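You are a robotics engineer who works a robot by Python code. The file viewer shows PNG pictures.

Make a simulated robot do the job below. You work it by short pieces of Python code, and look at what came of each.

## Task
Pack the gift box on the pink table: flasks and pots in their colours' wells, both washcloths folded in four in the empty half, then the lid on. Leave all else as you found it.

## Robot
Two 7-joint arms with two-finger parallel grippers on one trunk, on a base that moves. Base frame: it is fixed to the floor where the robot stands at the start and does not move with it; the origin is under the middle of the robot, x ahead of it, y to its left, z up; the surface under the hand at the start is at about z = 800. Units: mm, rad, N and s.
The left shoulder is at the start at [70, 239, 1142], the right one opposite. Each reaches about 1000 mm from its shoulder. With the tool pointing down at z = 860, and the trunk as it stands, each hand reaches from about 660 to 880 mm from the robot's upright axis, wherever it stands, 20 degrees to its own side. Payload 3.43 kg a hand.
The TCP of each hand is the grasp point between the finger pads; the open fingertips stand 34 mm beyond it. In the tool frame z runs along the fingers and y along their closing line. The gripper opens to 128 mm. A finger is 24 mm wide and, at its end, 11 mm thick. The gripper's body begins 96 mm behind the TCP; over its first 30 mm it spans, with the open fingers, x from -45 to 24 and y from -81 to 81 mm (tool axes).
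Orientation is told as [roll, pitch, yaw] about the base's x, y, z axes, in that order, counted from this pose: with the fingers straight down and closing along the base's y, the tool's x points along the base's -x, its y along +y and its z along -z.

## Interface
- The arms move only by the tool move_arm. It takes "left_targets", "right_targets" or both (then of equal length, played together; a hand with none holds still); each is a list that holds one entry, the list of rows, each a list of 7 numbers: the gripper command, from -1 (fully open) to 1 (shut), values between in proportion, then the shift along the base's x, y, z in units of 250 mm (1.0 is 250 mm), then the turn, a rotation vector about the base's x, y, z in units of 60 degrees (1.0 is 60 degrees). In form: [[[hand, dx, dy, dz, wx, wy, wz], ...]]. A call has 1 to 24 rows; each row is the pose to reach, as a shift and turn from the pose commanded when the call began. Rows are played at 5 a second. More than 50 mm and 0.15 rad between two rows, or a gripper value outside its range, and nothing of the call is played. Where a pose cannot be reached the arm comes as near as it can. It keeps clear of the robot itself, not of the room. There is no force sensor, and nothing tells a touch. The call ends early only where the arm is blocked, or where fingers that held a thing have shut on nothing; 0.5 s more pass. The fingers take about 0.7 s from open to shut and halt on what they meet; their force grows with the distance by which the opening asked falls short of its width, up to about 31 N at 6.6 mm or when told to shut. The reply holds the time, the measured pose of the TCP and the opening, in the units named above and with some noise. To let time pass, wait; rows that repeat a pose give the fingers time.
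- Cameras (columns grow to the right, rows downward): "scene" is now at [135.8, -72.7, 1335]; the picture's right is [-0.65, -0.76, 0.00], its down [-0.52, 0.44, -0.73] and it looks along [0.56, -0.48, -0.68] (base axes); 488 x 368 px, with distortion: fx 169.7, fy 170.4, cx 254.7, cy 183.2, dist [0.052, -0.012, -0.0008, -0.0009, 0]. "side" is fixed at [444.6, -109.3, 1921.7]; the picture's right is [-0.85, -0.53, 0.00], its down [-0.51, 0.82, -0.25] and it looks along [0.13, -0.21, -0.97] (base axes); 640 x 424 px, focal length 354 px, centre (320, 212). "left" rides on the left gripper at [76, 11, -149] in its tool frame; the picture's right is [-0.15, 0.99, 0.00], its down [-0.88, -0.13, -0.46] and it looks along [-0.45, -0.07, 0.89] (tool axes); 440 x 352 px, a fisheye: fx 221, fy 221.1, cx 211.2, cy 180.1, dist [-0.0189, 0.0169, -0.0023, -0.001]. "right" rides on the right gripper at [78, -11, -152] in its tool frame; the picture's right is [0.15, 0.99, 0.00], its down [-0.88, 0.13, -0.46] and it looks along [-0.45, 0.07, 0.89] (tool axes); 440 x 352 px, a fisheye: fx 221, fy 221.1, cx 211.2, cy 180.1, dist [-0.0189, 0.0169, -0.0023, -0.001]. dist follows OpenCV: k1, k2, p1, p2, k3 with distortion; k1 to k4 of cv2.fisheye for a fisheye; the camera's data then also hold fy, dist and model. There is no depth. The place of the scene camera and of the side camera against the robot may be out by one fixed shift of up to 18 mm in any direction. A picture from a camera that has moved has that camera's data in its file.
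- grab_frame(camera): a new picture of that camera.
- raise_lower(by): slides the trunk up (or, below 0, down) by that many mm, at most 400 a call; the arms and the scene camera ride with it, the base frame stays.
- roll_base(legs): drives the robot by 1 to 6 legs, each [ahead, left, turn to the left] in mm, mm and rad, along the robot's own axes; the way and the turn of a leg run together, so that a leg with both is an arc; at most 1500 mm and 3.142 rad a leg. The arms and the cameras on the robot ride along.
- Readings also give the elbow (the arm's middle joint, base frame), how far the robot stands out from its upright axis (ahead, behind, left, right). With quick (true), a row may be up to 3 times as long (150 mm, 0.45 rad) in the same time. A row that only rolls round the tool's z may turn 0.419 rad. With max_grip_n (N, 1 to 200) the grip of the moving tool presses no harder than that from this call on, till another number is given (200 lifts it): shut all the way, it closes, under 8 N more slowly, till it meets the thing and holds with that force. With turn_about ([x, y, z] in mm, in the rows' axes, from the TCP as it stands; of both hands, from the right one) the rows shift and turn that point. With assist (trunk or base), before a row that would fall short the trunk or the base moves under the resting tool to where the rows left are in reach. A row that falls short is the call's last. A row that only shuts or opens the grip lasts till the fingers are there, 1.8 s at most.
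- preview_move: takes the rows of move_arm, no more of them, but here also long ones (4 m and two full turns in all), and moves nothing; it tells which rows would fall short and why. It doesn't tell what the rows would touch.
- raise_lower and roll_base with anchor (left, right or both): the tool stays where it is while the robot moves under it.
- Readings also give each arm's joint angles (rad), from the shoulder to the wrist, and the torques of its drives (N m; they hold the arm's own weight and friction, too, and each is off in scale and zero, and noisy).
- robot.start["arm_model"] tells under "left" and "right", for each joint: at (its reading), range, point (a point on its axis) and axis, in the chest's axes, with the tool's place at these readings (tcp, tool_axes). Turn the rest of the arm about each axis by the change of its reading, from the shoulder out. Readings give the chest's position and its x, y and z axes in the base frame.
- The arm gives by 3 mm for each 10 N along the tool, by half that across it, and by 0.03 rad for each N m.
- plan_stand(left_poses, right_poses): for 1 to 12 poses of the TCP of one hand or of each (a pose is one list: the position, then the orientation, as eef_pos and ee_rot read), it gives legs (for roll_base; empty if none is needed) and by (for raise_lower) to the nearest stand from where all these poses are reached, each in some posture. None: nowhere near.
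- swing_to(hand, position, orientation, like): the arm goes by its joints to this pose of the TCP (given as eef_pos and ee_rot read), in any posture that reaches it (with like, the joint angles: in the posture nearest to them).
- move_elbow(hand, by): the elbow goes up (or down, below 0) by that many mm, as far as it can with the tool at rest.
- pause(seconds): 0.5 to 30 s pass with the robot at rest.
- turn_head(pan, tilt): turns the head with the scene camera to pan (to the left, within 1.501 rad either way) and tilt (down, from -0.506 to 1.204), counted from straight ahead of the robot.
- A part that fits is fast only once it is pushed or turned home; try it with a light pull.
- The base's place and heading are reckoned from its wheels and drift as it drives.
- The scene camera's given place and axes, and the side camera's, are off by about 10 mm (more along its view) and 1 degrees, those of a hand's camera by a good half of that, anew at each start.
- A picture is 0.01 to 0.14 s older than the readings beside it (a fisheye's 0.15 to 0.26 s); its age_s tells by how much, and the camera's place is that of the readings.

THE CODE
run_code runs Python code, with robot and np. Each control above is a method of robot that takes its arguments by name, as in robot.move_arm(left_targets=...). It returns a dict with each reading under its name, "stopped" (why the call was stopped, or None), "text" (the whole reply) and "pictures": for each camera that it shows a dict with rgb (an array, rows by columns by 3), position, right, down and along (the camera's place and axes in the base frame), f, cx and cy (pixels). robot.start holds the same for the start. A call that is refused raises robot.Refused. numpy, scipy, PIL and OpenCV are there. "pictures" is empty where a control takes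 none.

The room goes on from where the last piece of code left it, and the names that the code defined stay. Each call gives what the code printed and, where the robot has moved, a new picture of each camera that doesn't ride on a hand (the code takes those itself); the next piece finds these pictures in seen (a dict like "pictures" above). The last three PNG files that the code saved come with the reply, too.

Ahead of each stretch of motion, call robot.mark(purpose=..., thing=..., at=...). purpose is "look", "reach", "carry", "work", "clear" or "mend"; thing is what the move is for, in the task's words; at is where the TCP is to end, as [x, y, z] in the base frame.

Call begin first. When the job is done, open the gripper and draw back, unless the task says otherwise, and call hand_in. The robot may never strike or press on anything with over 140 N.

Request:
begin()

```text
The code runs in /workdir/runs/start0.
clock: 0.0
left_eef_pos: [596.2, -64.5, 974.7]
left_ee_rot: [0.0, 0.002, 0.0]
left_opening: 127.9
left_joint angles: [1.581, 0.117, -1.391, 1.499, -1.574, 1.751, -1.758]
left_joint torques: [29.9, -2.85, 10.87, 0.06, 0.21, -0.12, -0.17]
left_elbow: [499.0, 257.0, 1152.0]
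right_eef_pos: [344.1, -494.5, 971.7]
right_ee_rot: [0.002, 0.002, 0.0]
right_opening: 127.9
right_joint angles: [0.204, 2.1, -0.398, 2.314, 1.873, -1.115, 0.511]
right_joint torques: [5.41, 19.12, 8.32, -1.05, 0.02, -0.18, -0.02]
right_elbow: [58.0, -616.0, 1349.0]
trunk travel left (down, up): [-622.0, 318.0]
robot x, y, heading: [1.3, -1.2, -0.001]
stands out: [640.0, 300.0, 320.0, 700.0]
chest position: [3.7, -2.3, 1141.2]
chest axes: [[1.0, 0.0, -0.0032], [0.0, 1.0, 0.002], [0.0032, -0.002, 1.0]]
head pan, tilt: [-0.71, 0.744]
at 0 s; pictures: scene, side
```

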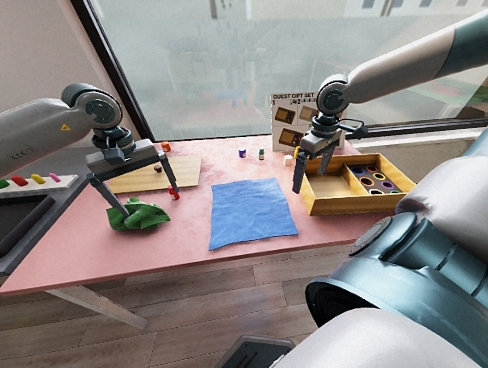

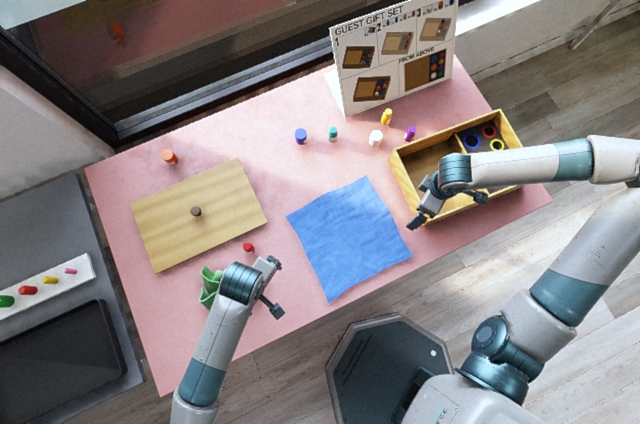

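```python
import cv2, json
from PIL import Image
print(robot.start.keys())
print({k:v for k,v in robot.start.items() if k not in ('pictures','text')})
def save(name,rgb,s=2,crop=None):
    im=rgb
    if crop is not None: im=im[crop[1]:crop[3],crop[0]:crop[2]]
    im=cv2.resize(np.ascontiguousarray(im),None,fx=s,fy=s,interpolation=cv2.INTER_CUBIC)
    Image.fromarray(im).save(name)
P={}
for c in ['scene','side','left','right']:
    r=robot.grab_frame(camera=c)
    P[c]=r['pictures'][c]
    print(c,{k:v for k,v in P[c].items() if k!='rgb'})
save('side.png',P['side']['rgb'],2.5)
save('left.png',P['left']['rgb'],2.5)
save('right.png',P['right']['rgb'],2.5)
```

```text
dict_keys(['stopped', 'text', 'clock', 'left_eef_pos', 'left_ee_rot', 'left_opening', 'left_joint angles', 'left_joint torques', 'left_elbow', 'right_eef_pos', 'right_ee_rot', 'right_opening', 'right_joint angles', 'right_joint torques', 'right_elbow', 'trunk travel left (down, up)', 'robot x, y, heading', 'stands out', 'chest position', 'chest axes', 'head pan, tilt', 'pictures', 'arm_model'])
{'stopped': None, 'clock': 0.0, 'left_eef_pos': [596.2, -64.5, 974.7], 'left_ee_rot': [0.0, 0.002, 0.0], 'left_opening': 127.9, 'left_joint angles': [1.581, 0.117, -1.391, 1.499, -1.574, 1.751, -1.758], 'left_joint torques': [29.9, -2.85, 10.87, 0.06, 0.21, -0.12, -0.17], 'left_elbow': [499.0, 257.0, 1152.0], 'right_eef_pos': [344.1, -494.5, 971.7], 'right_ee_rot': [0.002, 0.002, 0.0], 'right_opening': 127.9, 'right_joint angles': [0.204, 2.1, -0.398, 2.314, 1.873, -1.115, 0.511], 'right_joint torques': [5.41, 19.12, 8.32, -1.05, 0.02, -0.18, -0.02], 'right_elbow': [58.0, -616.0, 1349.0], 'trunk travel left (down, up)': [-622.0, 318.0], 'robot x, y, heading': [1.3, -1.2, -0.001], 'stands out': [640.0, 300.0, 320.0, 700.0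], 'chest position': [3.7, -2.3, 1141.2], 'chest axes': [[1.0, 0.0, -0.0032], [0.0, 1.0, 0.002], [0.0032, -0.002, 1.0]], 'head pan, tilt': [-0.71, 0.744], 'arm_model': {'left': {'at': [1.58214, 0.11606, -1.3905, 1.49959, -1.57411, 1.75074, -1.75737], 'range': [[-1.15192, 2.96706], [-0.40143, 2.56563], [-2.56563, 2.56563], [0.03491, 2.51327], [-2.86234, 2.86234], [-2.00713, 2.00713], [-3.00197, 3.00197]], 'point': [[66.3, 165.6, 0.2], [66.3, 241.8, 0.1], [193.9, 256.6, 1.9], [495.4, 259.5, 12.1], [547.1, 161.5, 31.9], [588.6, -59.7, 74.0], [588.9, -59.9, 19.0]], 'axis': [[0.0, -1.0, 0.002], [-0.0145, 0.002, 0.9999], [-0.9932, -0.1158, -0.0142], [0.0351, -0.1801, -0.983], [-0.1817, 0.9661, -0.1835], [0.9826, 0.1856, 0.0045], [-0.0053, 0.0037, 1.0]], 'slides': [False, False, False, False, False, False, False], 'tcp': [589.9, -60.5, -162.0], 'tool_axes': [[-1.0, -0.0001, -0.0053], [-0.0001, 1.0, -0.0037], [0.0053, -0.0037, -1.0]]}, 'right': {'at': [0.20473, 2.10015, -0.39794, 2.31448, 1.87326, -1.11614, 0.51225], 'range': [[-1.15192, 2.96706], [-0.40143, 2.56563], [-2.56563, 2.56563], [0.03491, 2.51327], [-2.86234, 2.86234], [-2.00713, 2.00713], [-3.00197, 3.00197]], 'point': [[66.3, -161.0, 0.9], [66.3, -237.1, 1.1], [52.9, -347.9, 64.8], [53.3, -612.8, 209.0], [156.9, -590.6, 171.0], [336.6, -490.0, 71.1], [336.9, -490.1, 16.1]], 'axis': [[0.0, -1.0, 0.002], [-0.9785, -0.0004, -0.2064], [-0.1043, -0.8621, 0.4959], [0.215, 0.4673, 0.8576], [0.7853, 0.4394, -0.4363], [0.4903, -0.8715, 0.0047], [0.0051, -0.0025, -1.0]], 'slides': [False, False, False, False, False, False, False], 'tcp': [337.8, -490.6, -164.9], 'tool_axes': [[-1.0, -0.0002, -0.0051], [-0.0002, 1.0, -0.0025], [0.0051, -0.0025, -1.0]]}}}
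scene {'position': array([ 135.8,  -72.7, 1335. ]), 'right': array([-6.516e-01, -7.585e-01,  6.000e-04]), 'down': array([-0.5162,  0.4429, -0.7331]), 'along': array([ 0.5558, -0.478 , -0.6802]), 'f': 169.7, 'cx': 254.7, 'cy': 183.2, 'fy': 170.4, 'dist': array([ 0.052 , -0.012 , -0.0008, -0.0009,  0.    ]), 'model': 'radial', 'age_s': 0.041}
side {'position': array([ 444.6, -109.3, 1921.7]), 'right': array([-0.8482, -0.5297,  0.    ]), 'down': array([-0.5126,  0.8207, -0.2525]), 'along': array([ 0.1337, -0.2141, -0.9676]), 'f': 354.5, 'cx': 320.0, 'cy': 212.0, 'age_s': 0.069}
left {'position': array([ 520.5,  -53. , 1124.3]), 'right': array([ 1.457e-01,  9.893e-01, -8.000e-04]), 'down': array([ 0.8812, -0.1294,  0.4546]), 'along': array([ 0.4496, -0.0669, -0.8907]), 'f': 221.0, 'cx': 211.2, 'cy': 180.1, 'fy': 221.1, 'dist': array([-0.0189,  0.0169, -0.0023, -0.001 ]), 'model': 'fisheye', 'age_s': 0.193}
right {'position': array([ 266.3, -506.5, 1124.7]), 'right': array([-0.1471,  0.9891,  0.001 ]), 'down': array([0.8811, 0.1306, 0.4545]), 'along': array([ 0.4494,  0.0677, -0.8907]), 'f': 221.0, 'cx': 211.2, 'cy': 180.1, 'fy': 221.1, 'dist': array([-0.0189,  0.0169, -0.0023, -0.001 ]), 'model': 'fisheye', 'age_s': 0.208}
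at 0 s; pictures: side.png, left.png, right.png
```

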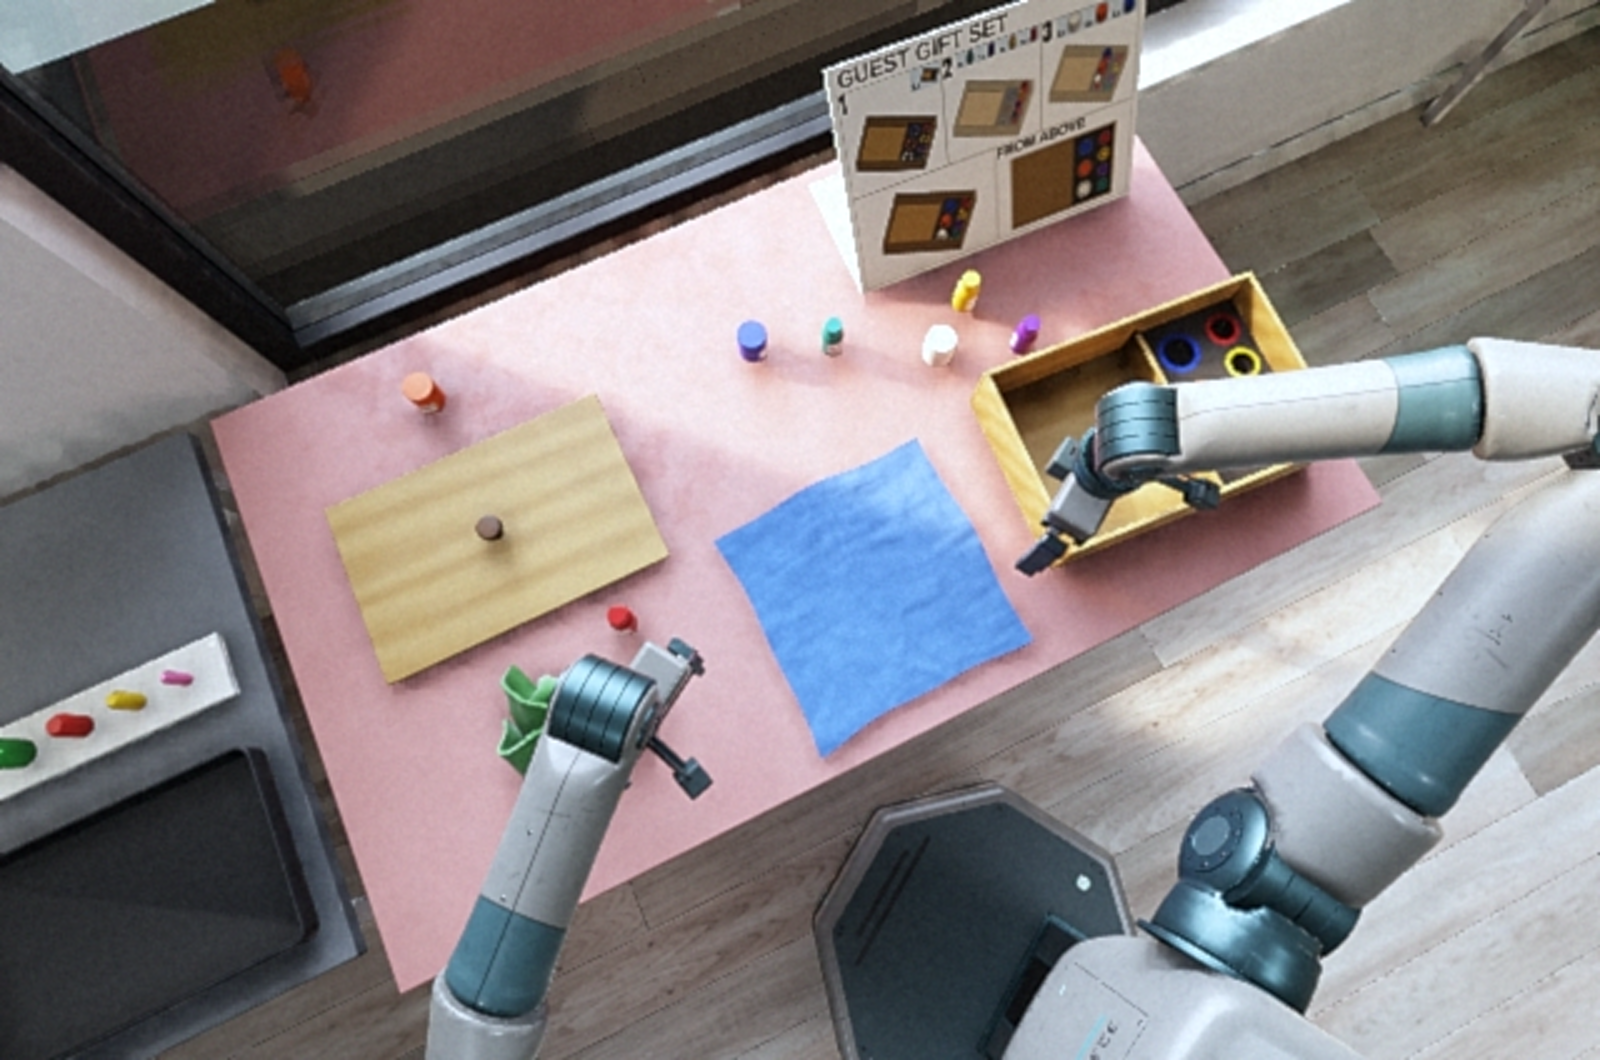

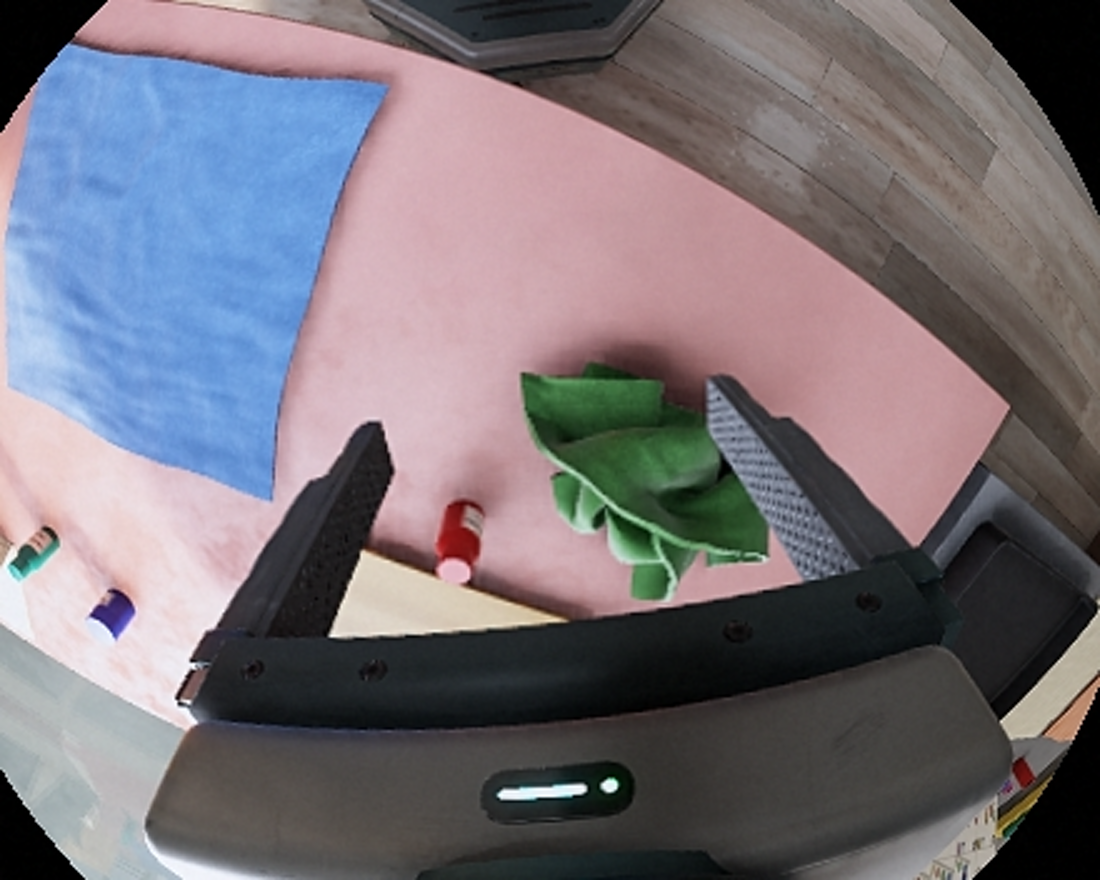

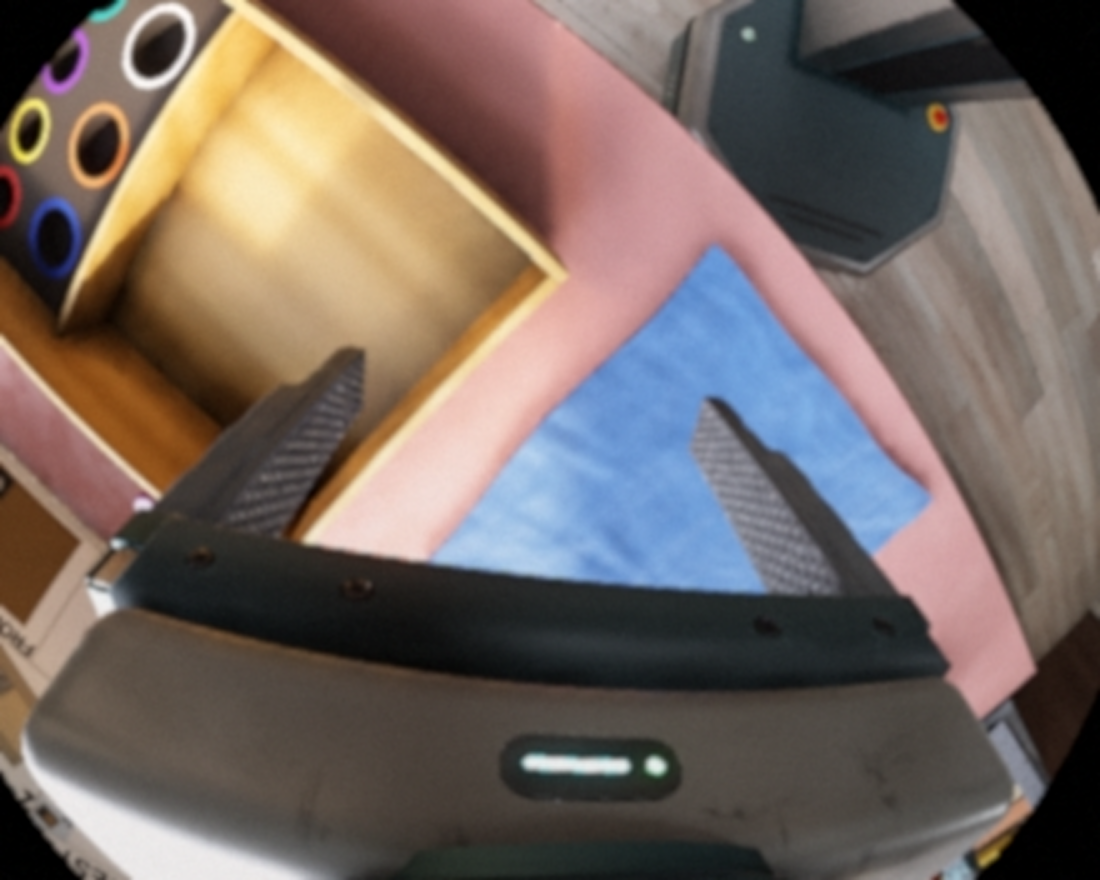

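```python
def avg(c,n=8):
    ims=[];
    for i in range(n):
        p=robot.grab_frame(camera=c)['pictures'][c]
        ims.append(p['rgb'].astype(np.float32))
    p=dict(p); p['rgb']=np.clip(np.mean(ims,0),0,255).astype(np.uint8)
    return p
for c in ['scene','side','left','right']: P[c]=avg(c,6)
P0=dict(P)
save('a.png',P['side']['rgb'],8,(320,0,470,125))
save('b.png',P['scene']['rgb'],6,(230,80,430,260))
save('c.png',P['scene']['rgb'],6,(60,110,270,270))
```

```text
at 0 s; pictures: a.png, b.png, c.png
```

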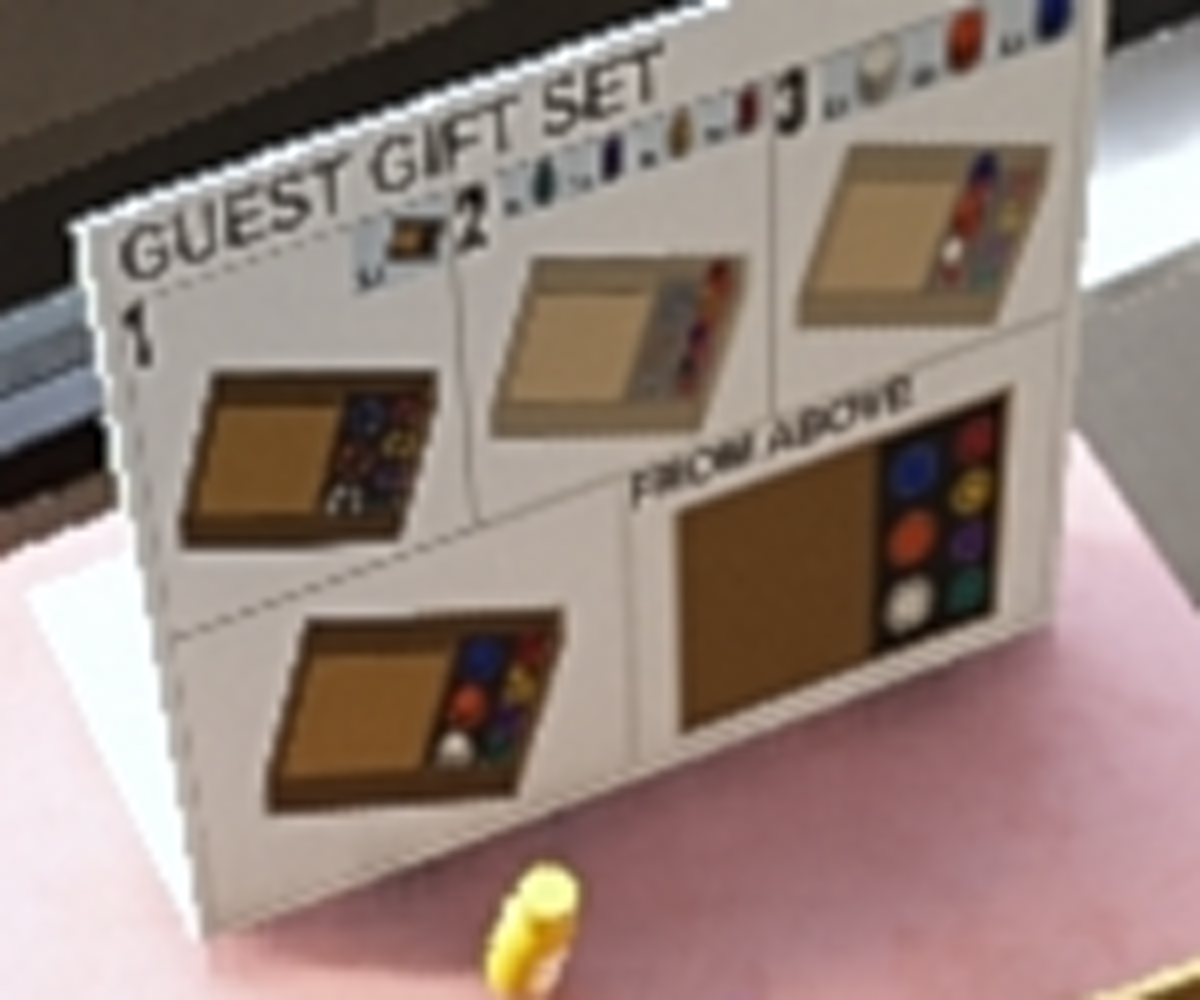

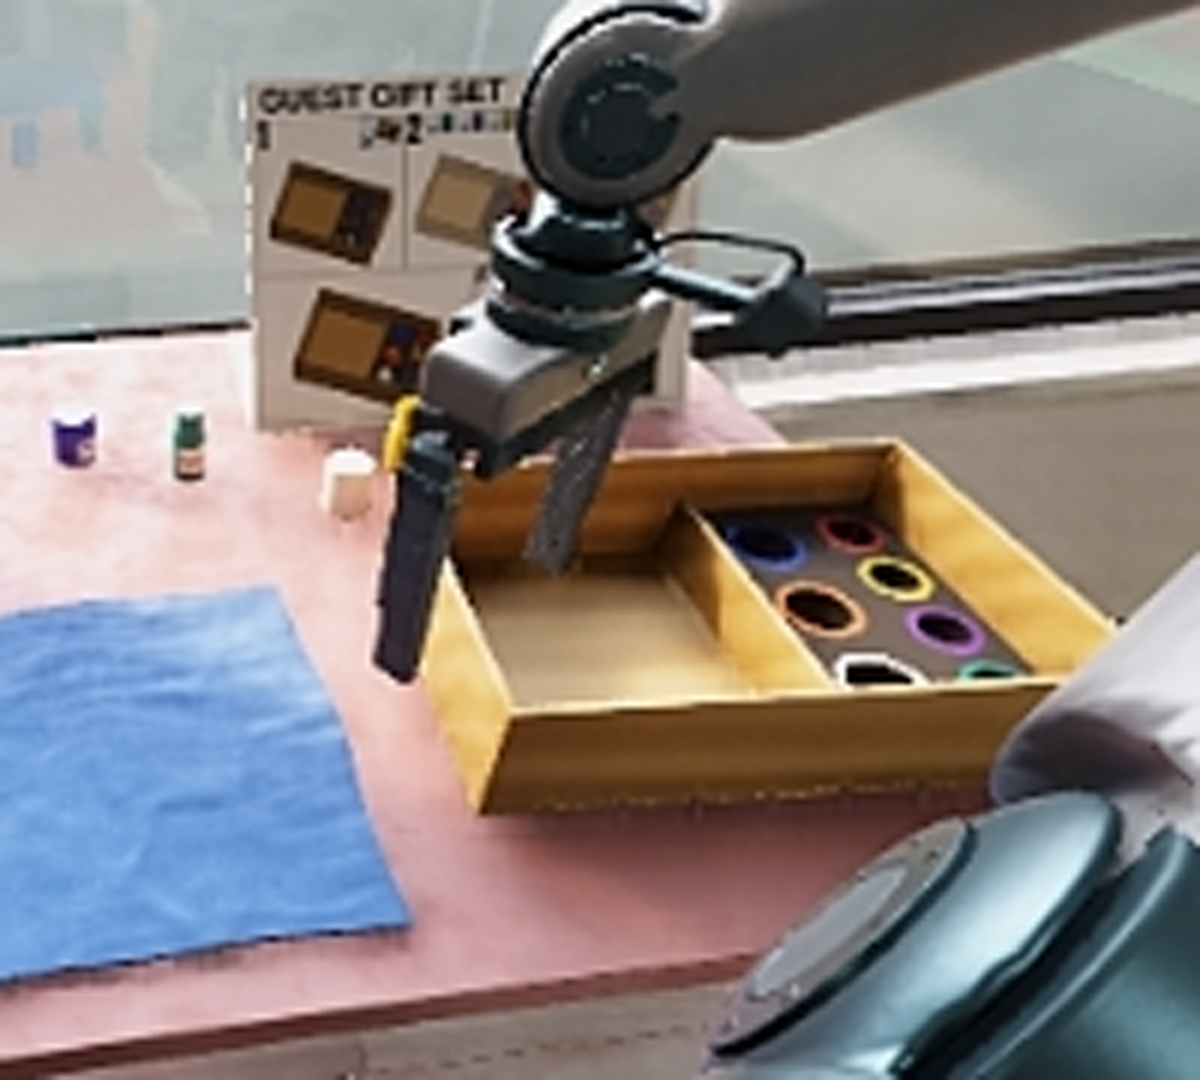

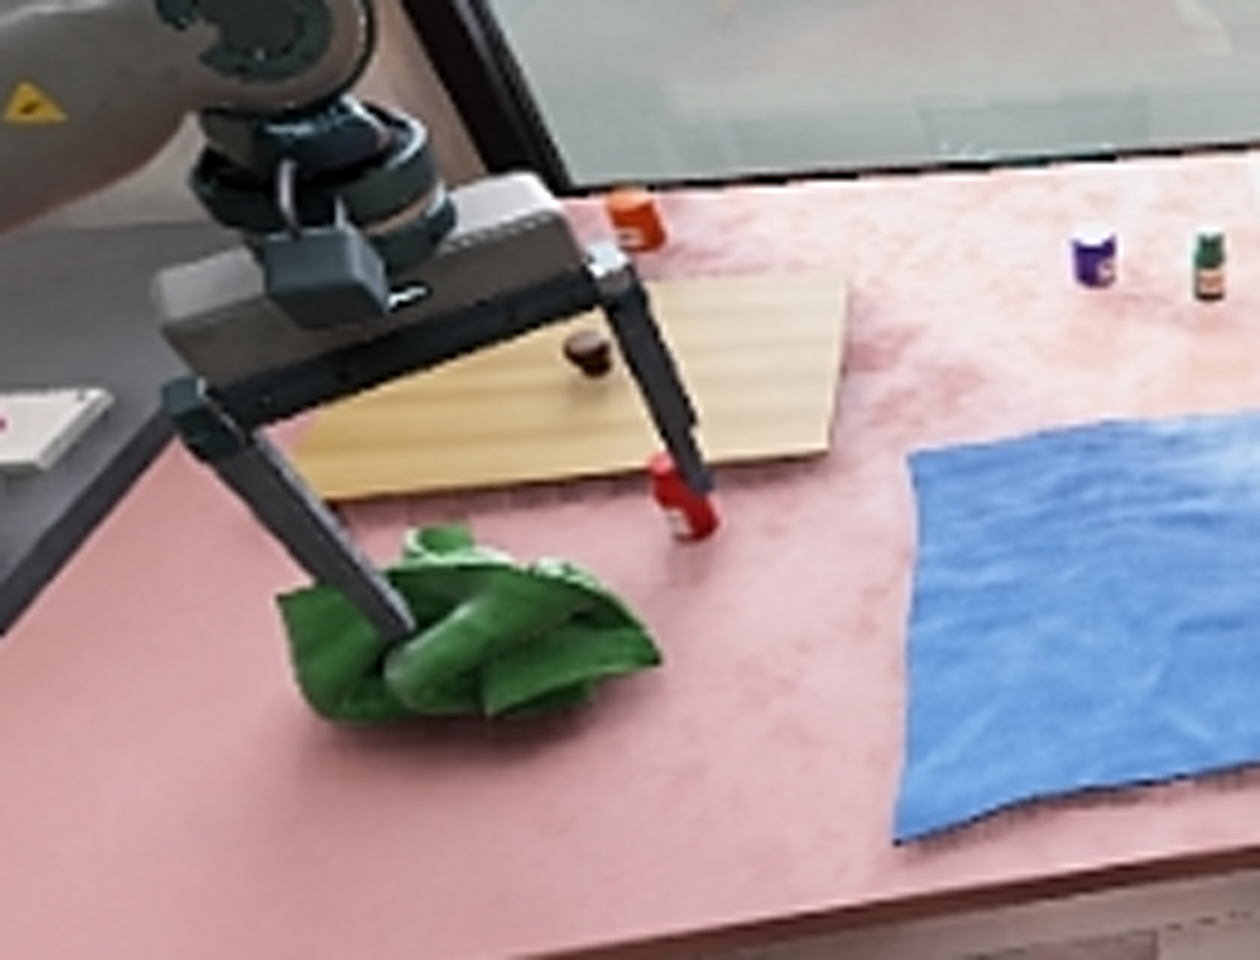

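```python
from scipy.spatial.transform import Rotation as Rot
from scipy.optimize import least_squares
np.set_printoptions(precision=1,suppress=True,linewidth=150)
def Rc(p):
    M=np.array([p['right'],p['down'],p['along']],float)
    U,S,Vt=np.linalg.svd(M); return U@Vt
def proj(p,X):
    X=np.asarray(X,float); sh=X.shape[:-1]; X=X.reshape(-1,3)
    c=(X-p['position'])@Rc(p).T
    fx=p['f']; fy=p.get('fy',fx); m=p.get('model')
    if m=='fisheye':
        r=np.hypot(c[:,0],c[:,1])+1e-9; th=np.arctan2(r,c[:,2]); k=p['dist']
        td=th*(1+k[0]*th**2+k[1]*th**4+k[2]*th**6+k[3]*th**8)
        td=np.where(th<1.5,td,10)
        x=c[:,0]/r*td; y=c[:,1]/r*td
    else:
        z=np.where(c[:,2]>1,c[:,2],1e-3)
        x=c[:,0]/z; y=c[:,1]/z
        if m=='radial':
            k1,k2,p1,p2,k3=p['dist']; r2=x*x+y*y; g=1+k1*r2+k2*r2**2+k3*r2**3
            bad=r2>4.5
            x,y=x*g+2*p1*x*y+p2*(r2+2*x*x), y*g+p1*(r2+2*y*y)+2*p2*x*y
            x=np.where(bad,100,x)
    return np.stack([p['cx']+fx*x,p['cy']+fy*y],-1).reshape(*sh,2)
def ray(p,uv):
    fx=p['f']; fy=p.get('fy',fx); m=p.get('model')
    x=(uv[0]-p['cx'])/fx; y=(uv[1]-p['cy'])/fy
    if m=='fisheye':
        td=np.hypot(x,y)+1e-12; th=td; k=p['dist']
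        for i in range(30): th=td/(1+k[0]*th**2+k[1]*th**4+k[2]*th**6+k[3]*th**8)
        d=np.array([x/td*np.sin(th),y/td*np.sin(th),np.cos(th)])
    else:
        if m=='radial':
            k1,k2,p1,p2,k3=p['dist']; x0,y0=x,y
            for i in range(40):
                r2=x*x+y*y; g=1+k1*r2+k2*r2**2+k3*r2**3
                x,y=(x0-2*p1*x*y-p2*(r2+2*x*x))/g,(y0-p1*(r2+2*y*y)-2*p2*x*y)/g
        d=np.array([x,y,1.]); d/=np.linalg.norm(d)
    return Rc(p).T@d
def onz(p,uv,z):
    d=ray(p,uv); o=np.array(p['position'],float); return o+d*(z-o[2])/d[2]
def tri(obs):
    A=np.zeros((3,3)); b=np.zeros(3)
    for p,uv in obs:
        d=ray(p,uv); M=np.eye(3)-np.outer(d,d); A+=M; b+=M@p['position']
    X=np.linalg.solve(A,b)
    return X,[np.round(proj(p,X)-np.array(uv),1).tolist() for p,uv in obs]
# pixel in an enlarged crop -> original pixel
def px(u,v,s,crop=(0,0)): return ((u+0.5)/s-0.5+crop[0],(v+0.5)/s-0.5+crop[1])
S=P0['side'];C=P0['scene'];L=P0['left'];R=P0['right']
pts={
'blue_nl':[(S,px(824,757,2.5)),(L,px(389,86,2.5)),(R,px(931,494,2.5)),(C,px(895,843,6,(60,110)))],
'blue_fl':[(S,px(716,541,2.5)),(L,px(272,500,2.5)),(C,px(909,455,6,(60,110)))],
'blue_nr':[(S,px(1033,641,2.5)),(R,px(717,243,2.5)),(C,px(412,924,6,(230,80)))],
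'blue_fr':[(S,px(917,438,2.5)),(L,px(8,385,2.5)),(C,px(275,587,6,(230,80)))],
'tab_nl':[(S,px(401,993,2.5)),(L,px(1009,406,2.5)),(R,px(1035,672,2.5))],
'lid_nr':[(S,px(668,553,2.5)),(L,px(362,549,2.5)),(C,px(829,450,6,(60,110)))],
'box_nl_top':[(S,px(1078,549,2.5)),(R,px(567,275,2.5)),(C,px(511,714,6,(230,80)))],
'blue_well':[(S,px(1180,353,2.5)),(R,px(56,238,2.5)),(C,px(763,545,6,(230,80)))],
'yel_well':[(S,px(1243,362,2.5)),(R,px(29,131,2.5)),(C,px(896,578,6,(230,80)))],
'red_top':[(S,px(619,615,2.5)),(L,px(455,571,2.5)),(C,px(662,462,6,(60,110)))],
}
for k,o in pts.items(): print(k,*tri(o))
for k,uv in dict(nl=(401,993),fl=(211,422),fr=(1140,137),nr=(1380,501)).items(): print(k,onz(S,px(*uv,2.5),800))
```

```text
blue_nl [ 430.  -127.2  791.4] [[-2.2, -0.5], [-3.1, -5.4], [-2.0, 1.9], [-0.3, 1.6]]
blue_fl [ 694.3 -285.8  794.4] [[-2.2, -0.5], [-4.1, -2.2], [-0.6, 0.8]]
blue_nr [ 275.2 -391.5  805.7] [[0.1, -0.7], [0.7, 0.3], [0.1, 0.5]]
blue_fr [ 544.5 -555.7  787.7] [[-1.9, -1.5], [-2.1, -2.1], [-0.3, 0.9]]
tab_nl [702.  353.4 792.9] [[0.0, -1.1], [2.3, -1.6], [-0.9, 0.2]]
lid_nr [ 743.1 -236.2  791.7] [[-3.7, -0.3], [-9.6, -3.9], [-2.2, 1.3]]
box_nl_top [ 297.6 -486.6  901. ] [[-1.2, 0.6], [-0.6, -0.4], [0.9, -0.3]]
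blue_well [ 297.7 -815.9  847.2] [[-0.7, 0.5], [-2.8, -0.5], [-0.5, 0.5]]
yel_well [ 220.4 -852.4  843.2] [[-0.4, 0.2], [-2.7, -1.0], [-1.0, 0.7]]
red_top [ 723.7 -135.   863.8] [[-1.5, 0.5], [-4.1, -1.3], [-0.6, 0.3]]
nl [698.6 352.8 800. ]
fl [1356.   -64.2  800. ]
fr [  492.8 -1134.1   800. ]
nr [ -27.2 -796.9  800. ]
at 0 s; pictures: none, as the robot has not moved
```

```python
TH=np.radians(-32.2)
U=np.array([np.cos(TH),np.sin(TH),0]); V=np.array([-np.sin(TH),np.cos(TH),0]); Z=np.array([0,0,1.])
def B(u,v,z): return u*U+v*V+z*Z
def T(X): X=np.asarray(X,float); return np.stack([X@U,X@V,X@Z],-1)
def ortho(p,z,ur=(350,1250),vr=(-750,750),s=1.0,grid=50,name=None,lab=100):
    us=np.arange(ur[1],ur[0],-1/s); vs=np.arange(vr[1],vr[0],-1/s)
    VV,UU=np.meshgrid(vs,us)
    X=UU[...,None]*U+VV[...,None]*V+z*Z
    uv=proj(p,X).astype(np.float32)
    im=cv2.remap(np.ascontiguousarray(p['rgb']),uv[...,0],uv[...,1],cv2.INTER_CUBIC)
    if grid:
        ov=im.copy()
        for u in range(int(np.ceil(ur[0]/grid)*grid),int(ur[1]),grid):
            y=int(round((ur[1]-u)*s)); cv2.line(ov,(0,y),(im.shape[1],y),(0,0,0),1)
        for v in range(int(np.ceil(vr[0]/grid)*grid),int(vr[1]),grid):
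            x=int(round((vr[1]-v)*s)); cv2.line(ov,(x,0),(x,im.shape[0]),(0,0,0),1)
        im=cv2.addWeighted(im,0.78,ov,0.22,0)
        for u in range(int(np.ceil(ur[0]/lab)*lab),int(ur[1]),lab):
            y=int(round((ur[1]-u)*s)); cv2.putText(im,str(u),(2,y-2),0,0.45,(255,255,0),1)
        for v in range(int(np.ceil(vr[0]/lab)*lab),int(vr[1]),lab):
            x=int(round((vr[1]-v)*s)); cv2.putText(im,str(v),(x+2,12),0,0.45,(255,255,0),1)
    if name: Image.fromarray(im).save(name)
    return im
ortho(S,800,name='a.png'); ortho(C,800,name='b.png'); ortho(L,800,name='c.png');
```

```text
at 0 s; pictures: a.png, b.png, c.png
```

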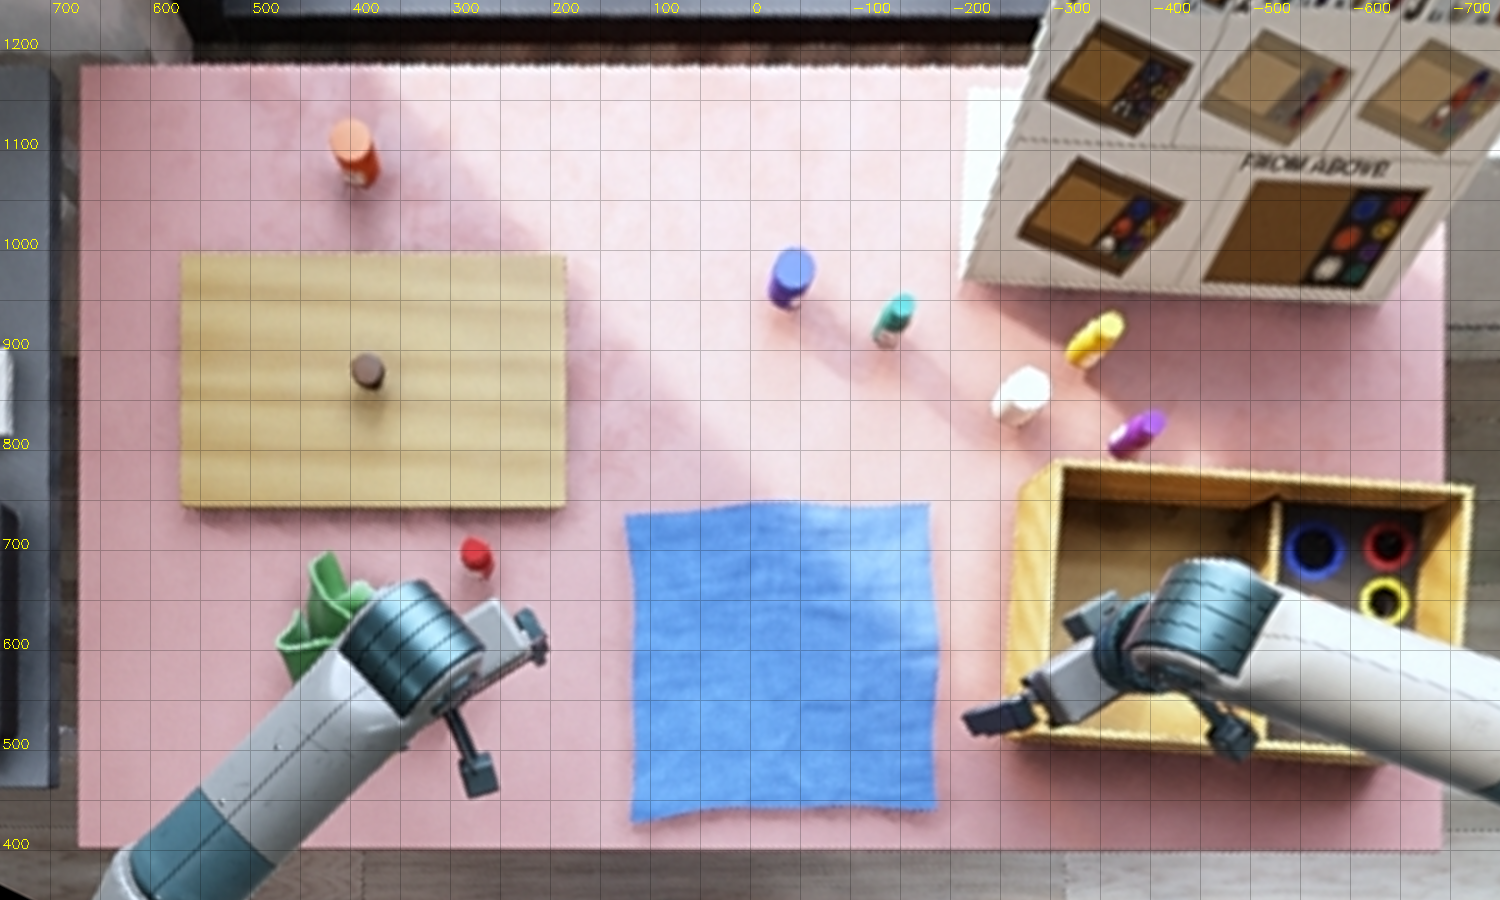

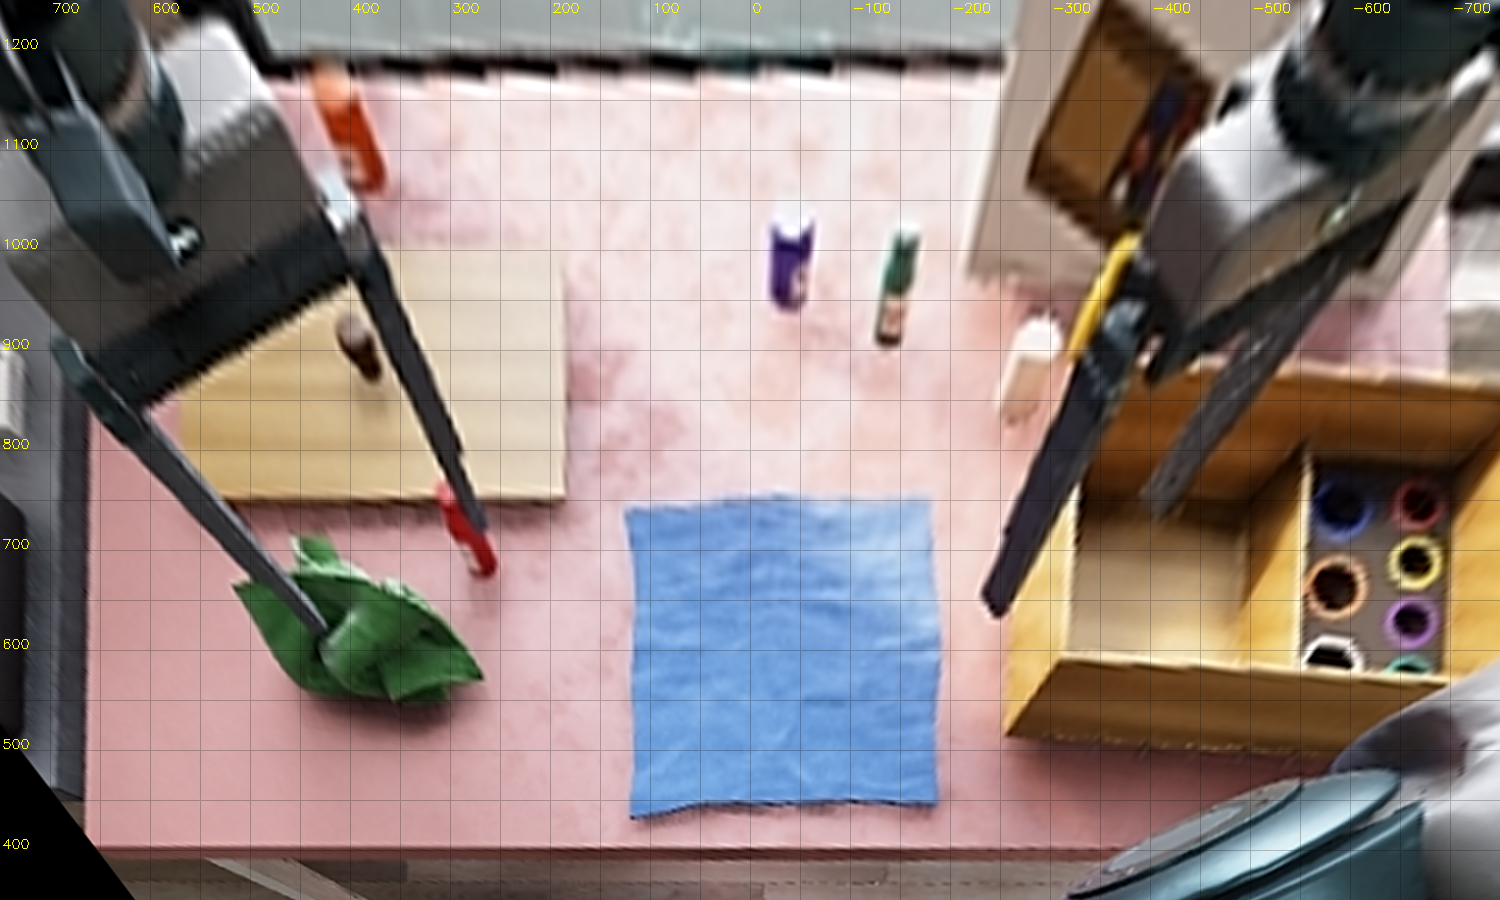

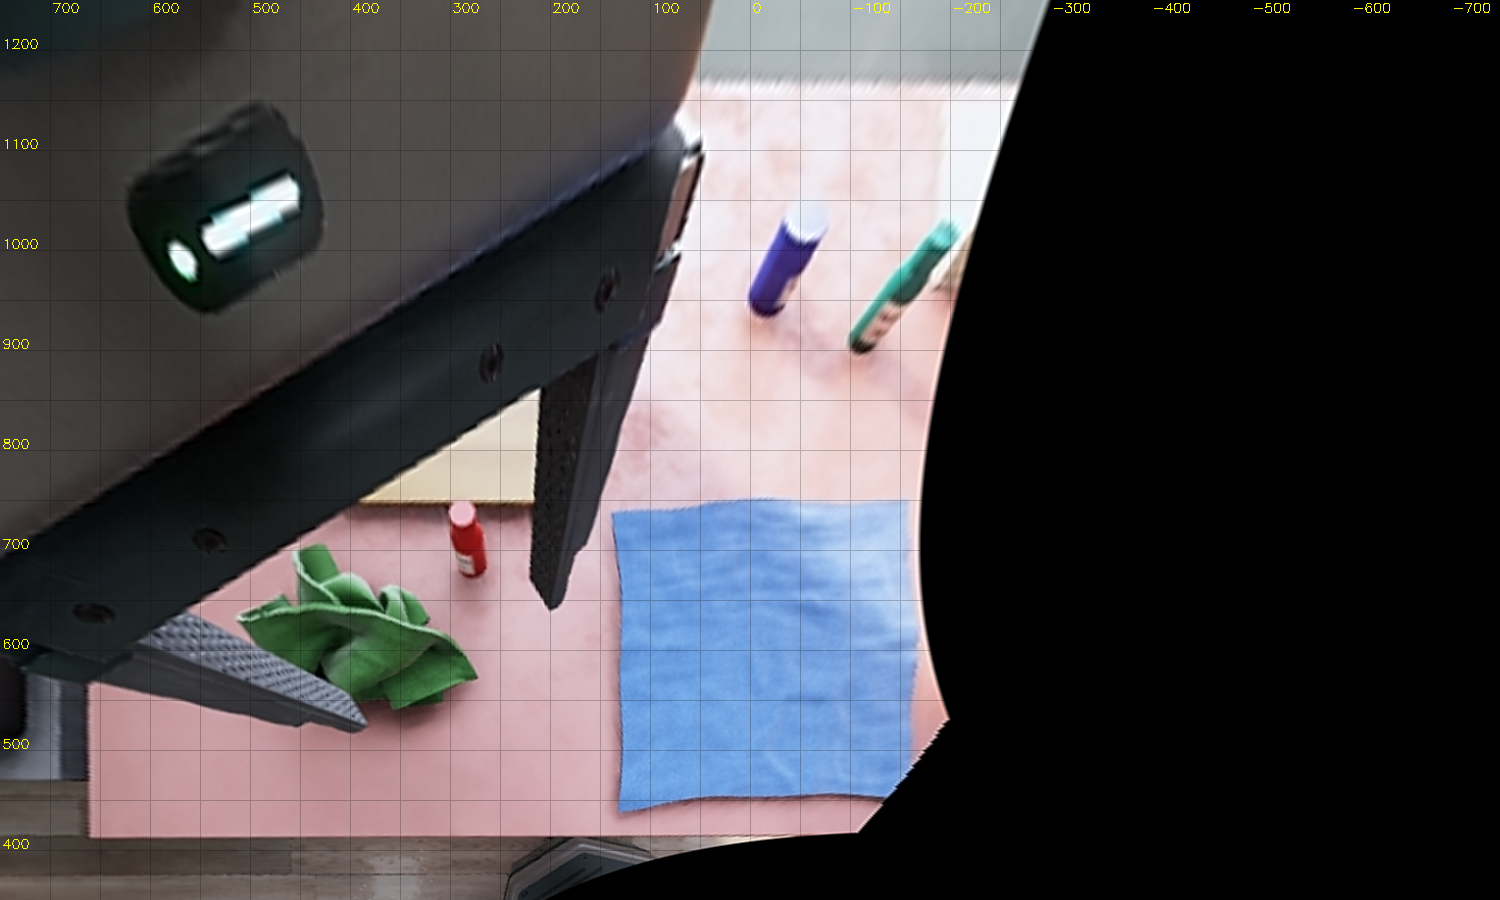

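```python
R0=np.diag([-1.,1,-1])
def Rtool(rpy): return Rot.from_euler('xyz',rpy).as_matrix()@R0
st=robot.start
def fingerpts(pos,rpy,op):
    Rm=Rtool(rpy); out=[]
    for sy in (-1,1):
        for x,dy,z in [(12,0,34),(-12,0,34),(12,11,34),(12,0,0),(-12,0,0),(12,0,-50),(-12,0,-50)]:
            out.append(np.array(pos)+Rm@np.array([x,sy*(op/2+dy),z]))
    return np.array(out)
def show(p,name,s=3,crop=None,pts=None,gain=1.0,lines=None,ticks=True):
    im=p['rgb']; c=crop or (0,0,im.shape[1],im.shape[0])
    im=im[c[1]:c[3],c[0]:c[2]]
    if gain!=1: im=(255*(im/255.)**(1/gain)).astype(np.uint8)
    im=cv2.resize(np.ascontiguousarray(im),None,fx=s,fy=s,interpolation=cv2.INTER_CUBIC)
    f=lambda q:(int(round((q[0]-c[0]+.5)*s-.5)),int(round((q[1]-c[1]+.5)*s-.5)))
    if pts is not None:
        for q in proj(p,np.array(pts).reshape(-1,3)): cv2.drawMarker(im,f(q),(0,255,0),cv2.MARKER_CROSS,9,1)
    if lines is not None:
        for ln in lines:
            q=proj(p,np.array(ln))
            for a,b in zip(q[:-1],q[1:]):
                if np.abs(a).max()<3000 and np.abs(b).max()<3000: cv2.line(im,f(a),f(b),(0,255,0),1)
    if name: Image.fromarray(im).save(name)
    return im
show(L,'a.png',5,(90,120,370,270),fingerpts(st['left_eef_pos'],st['left_ee_rot'],128),1.5)
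show(R,'b.png',5,(70,120,350,270),fingerpts(st['right_eef_pos'],st['right_ee_rot'],128),1.5)
show(S,'c.png',5,(270,100,560,260))
for h,p in (('left',L),('right',R)):
    Rm=Rtool(st[h+'_ee_rot']); print(h,Rm.T@(p['position']-np.array(st[h+'_eef_pos'])), np.round(Rc(p)@Rm,4).tolist())
```

```text
left [  76.    11.5 -149.4] [[-0.1457, 0.9893, 0.0005], [-0.8803, -0.1294, -0.4563], [-0.4514, -0.0669, 0.8898]]
right [  78.1  -11.7 -152.9] [[0.1471, 0.9891, 0.0013], [-0.8802, 0.1315, -0.456], [-0.4512, 0.0659, 0.89]]
at 0 s; pictures: a.png, b.png, c.png
```

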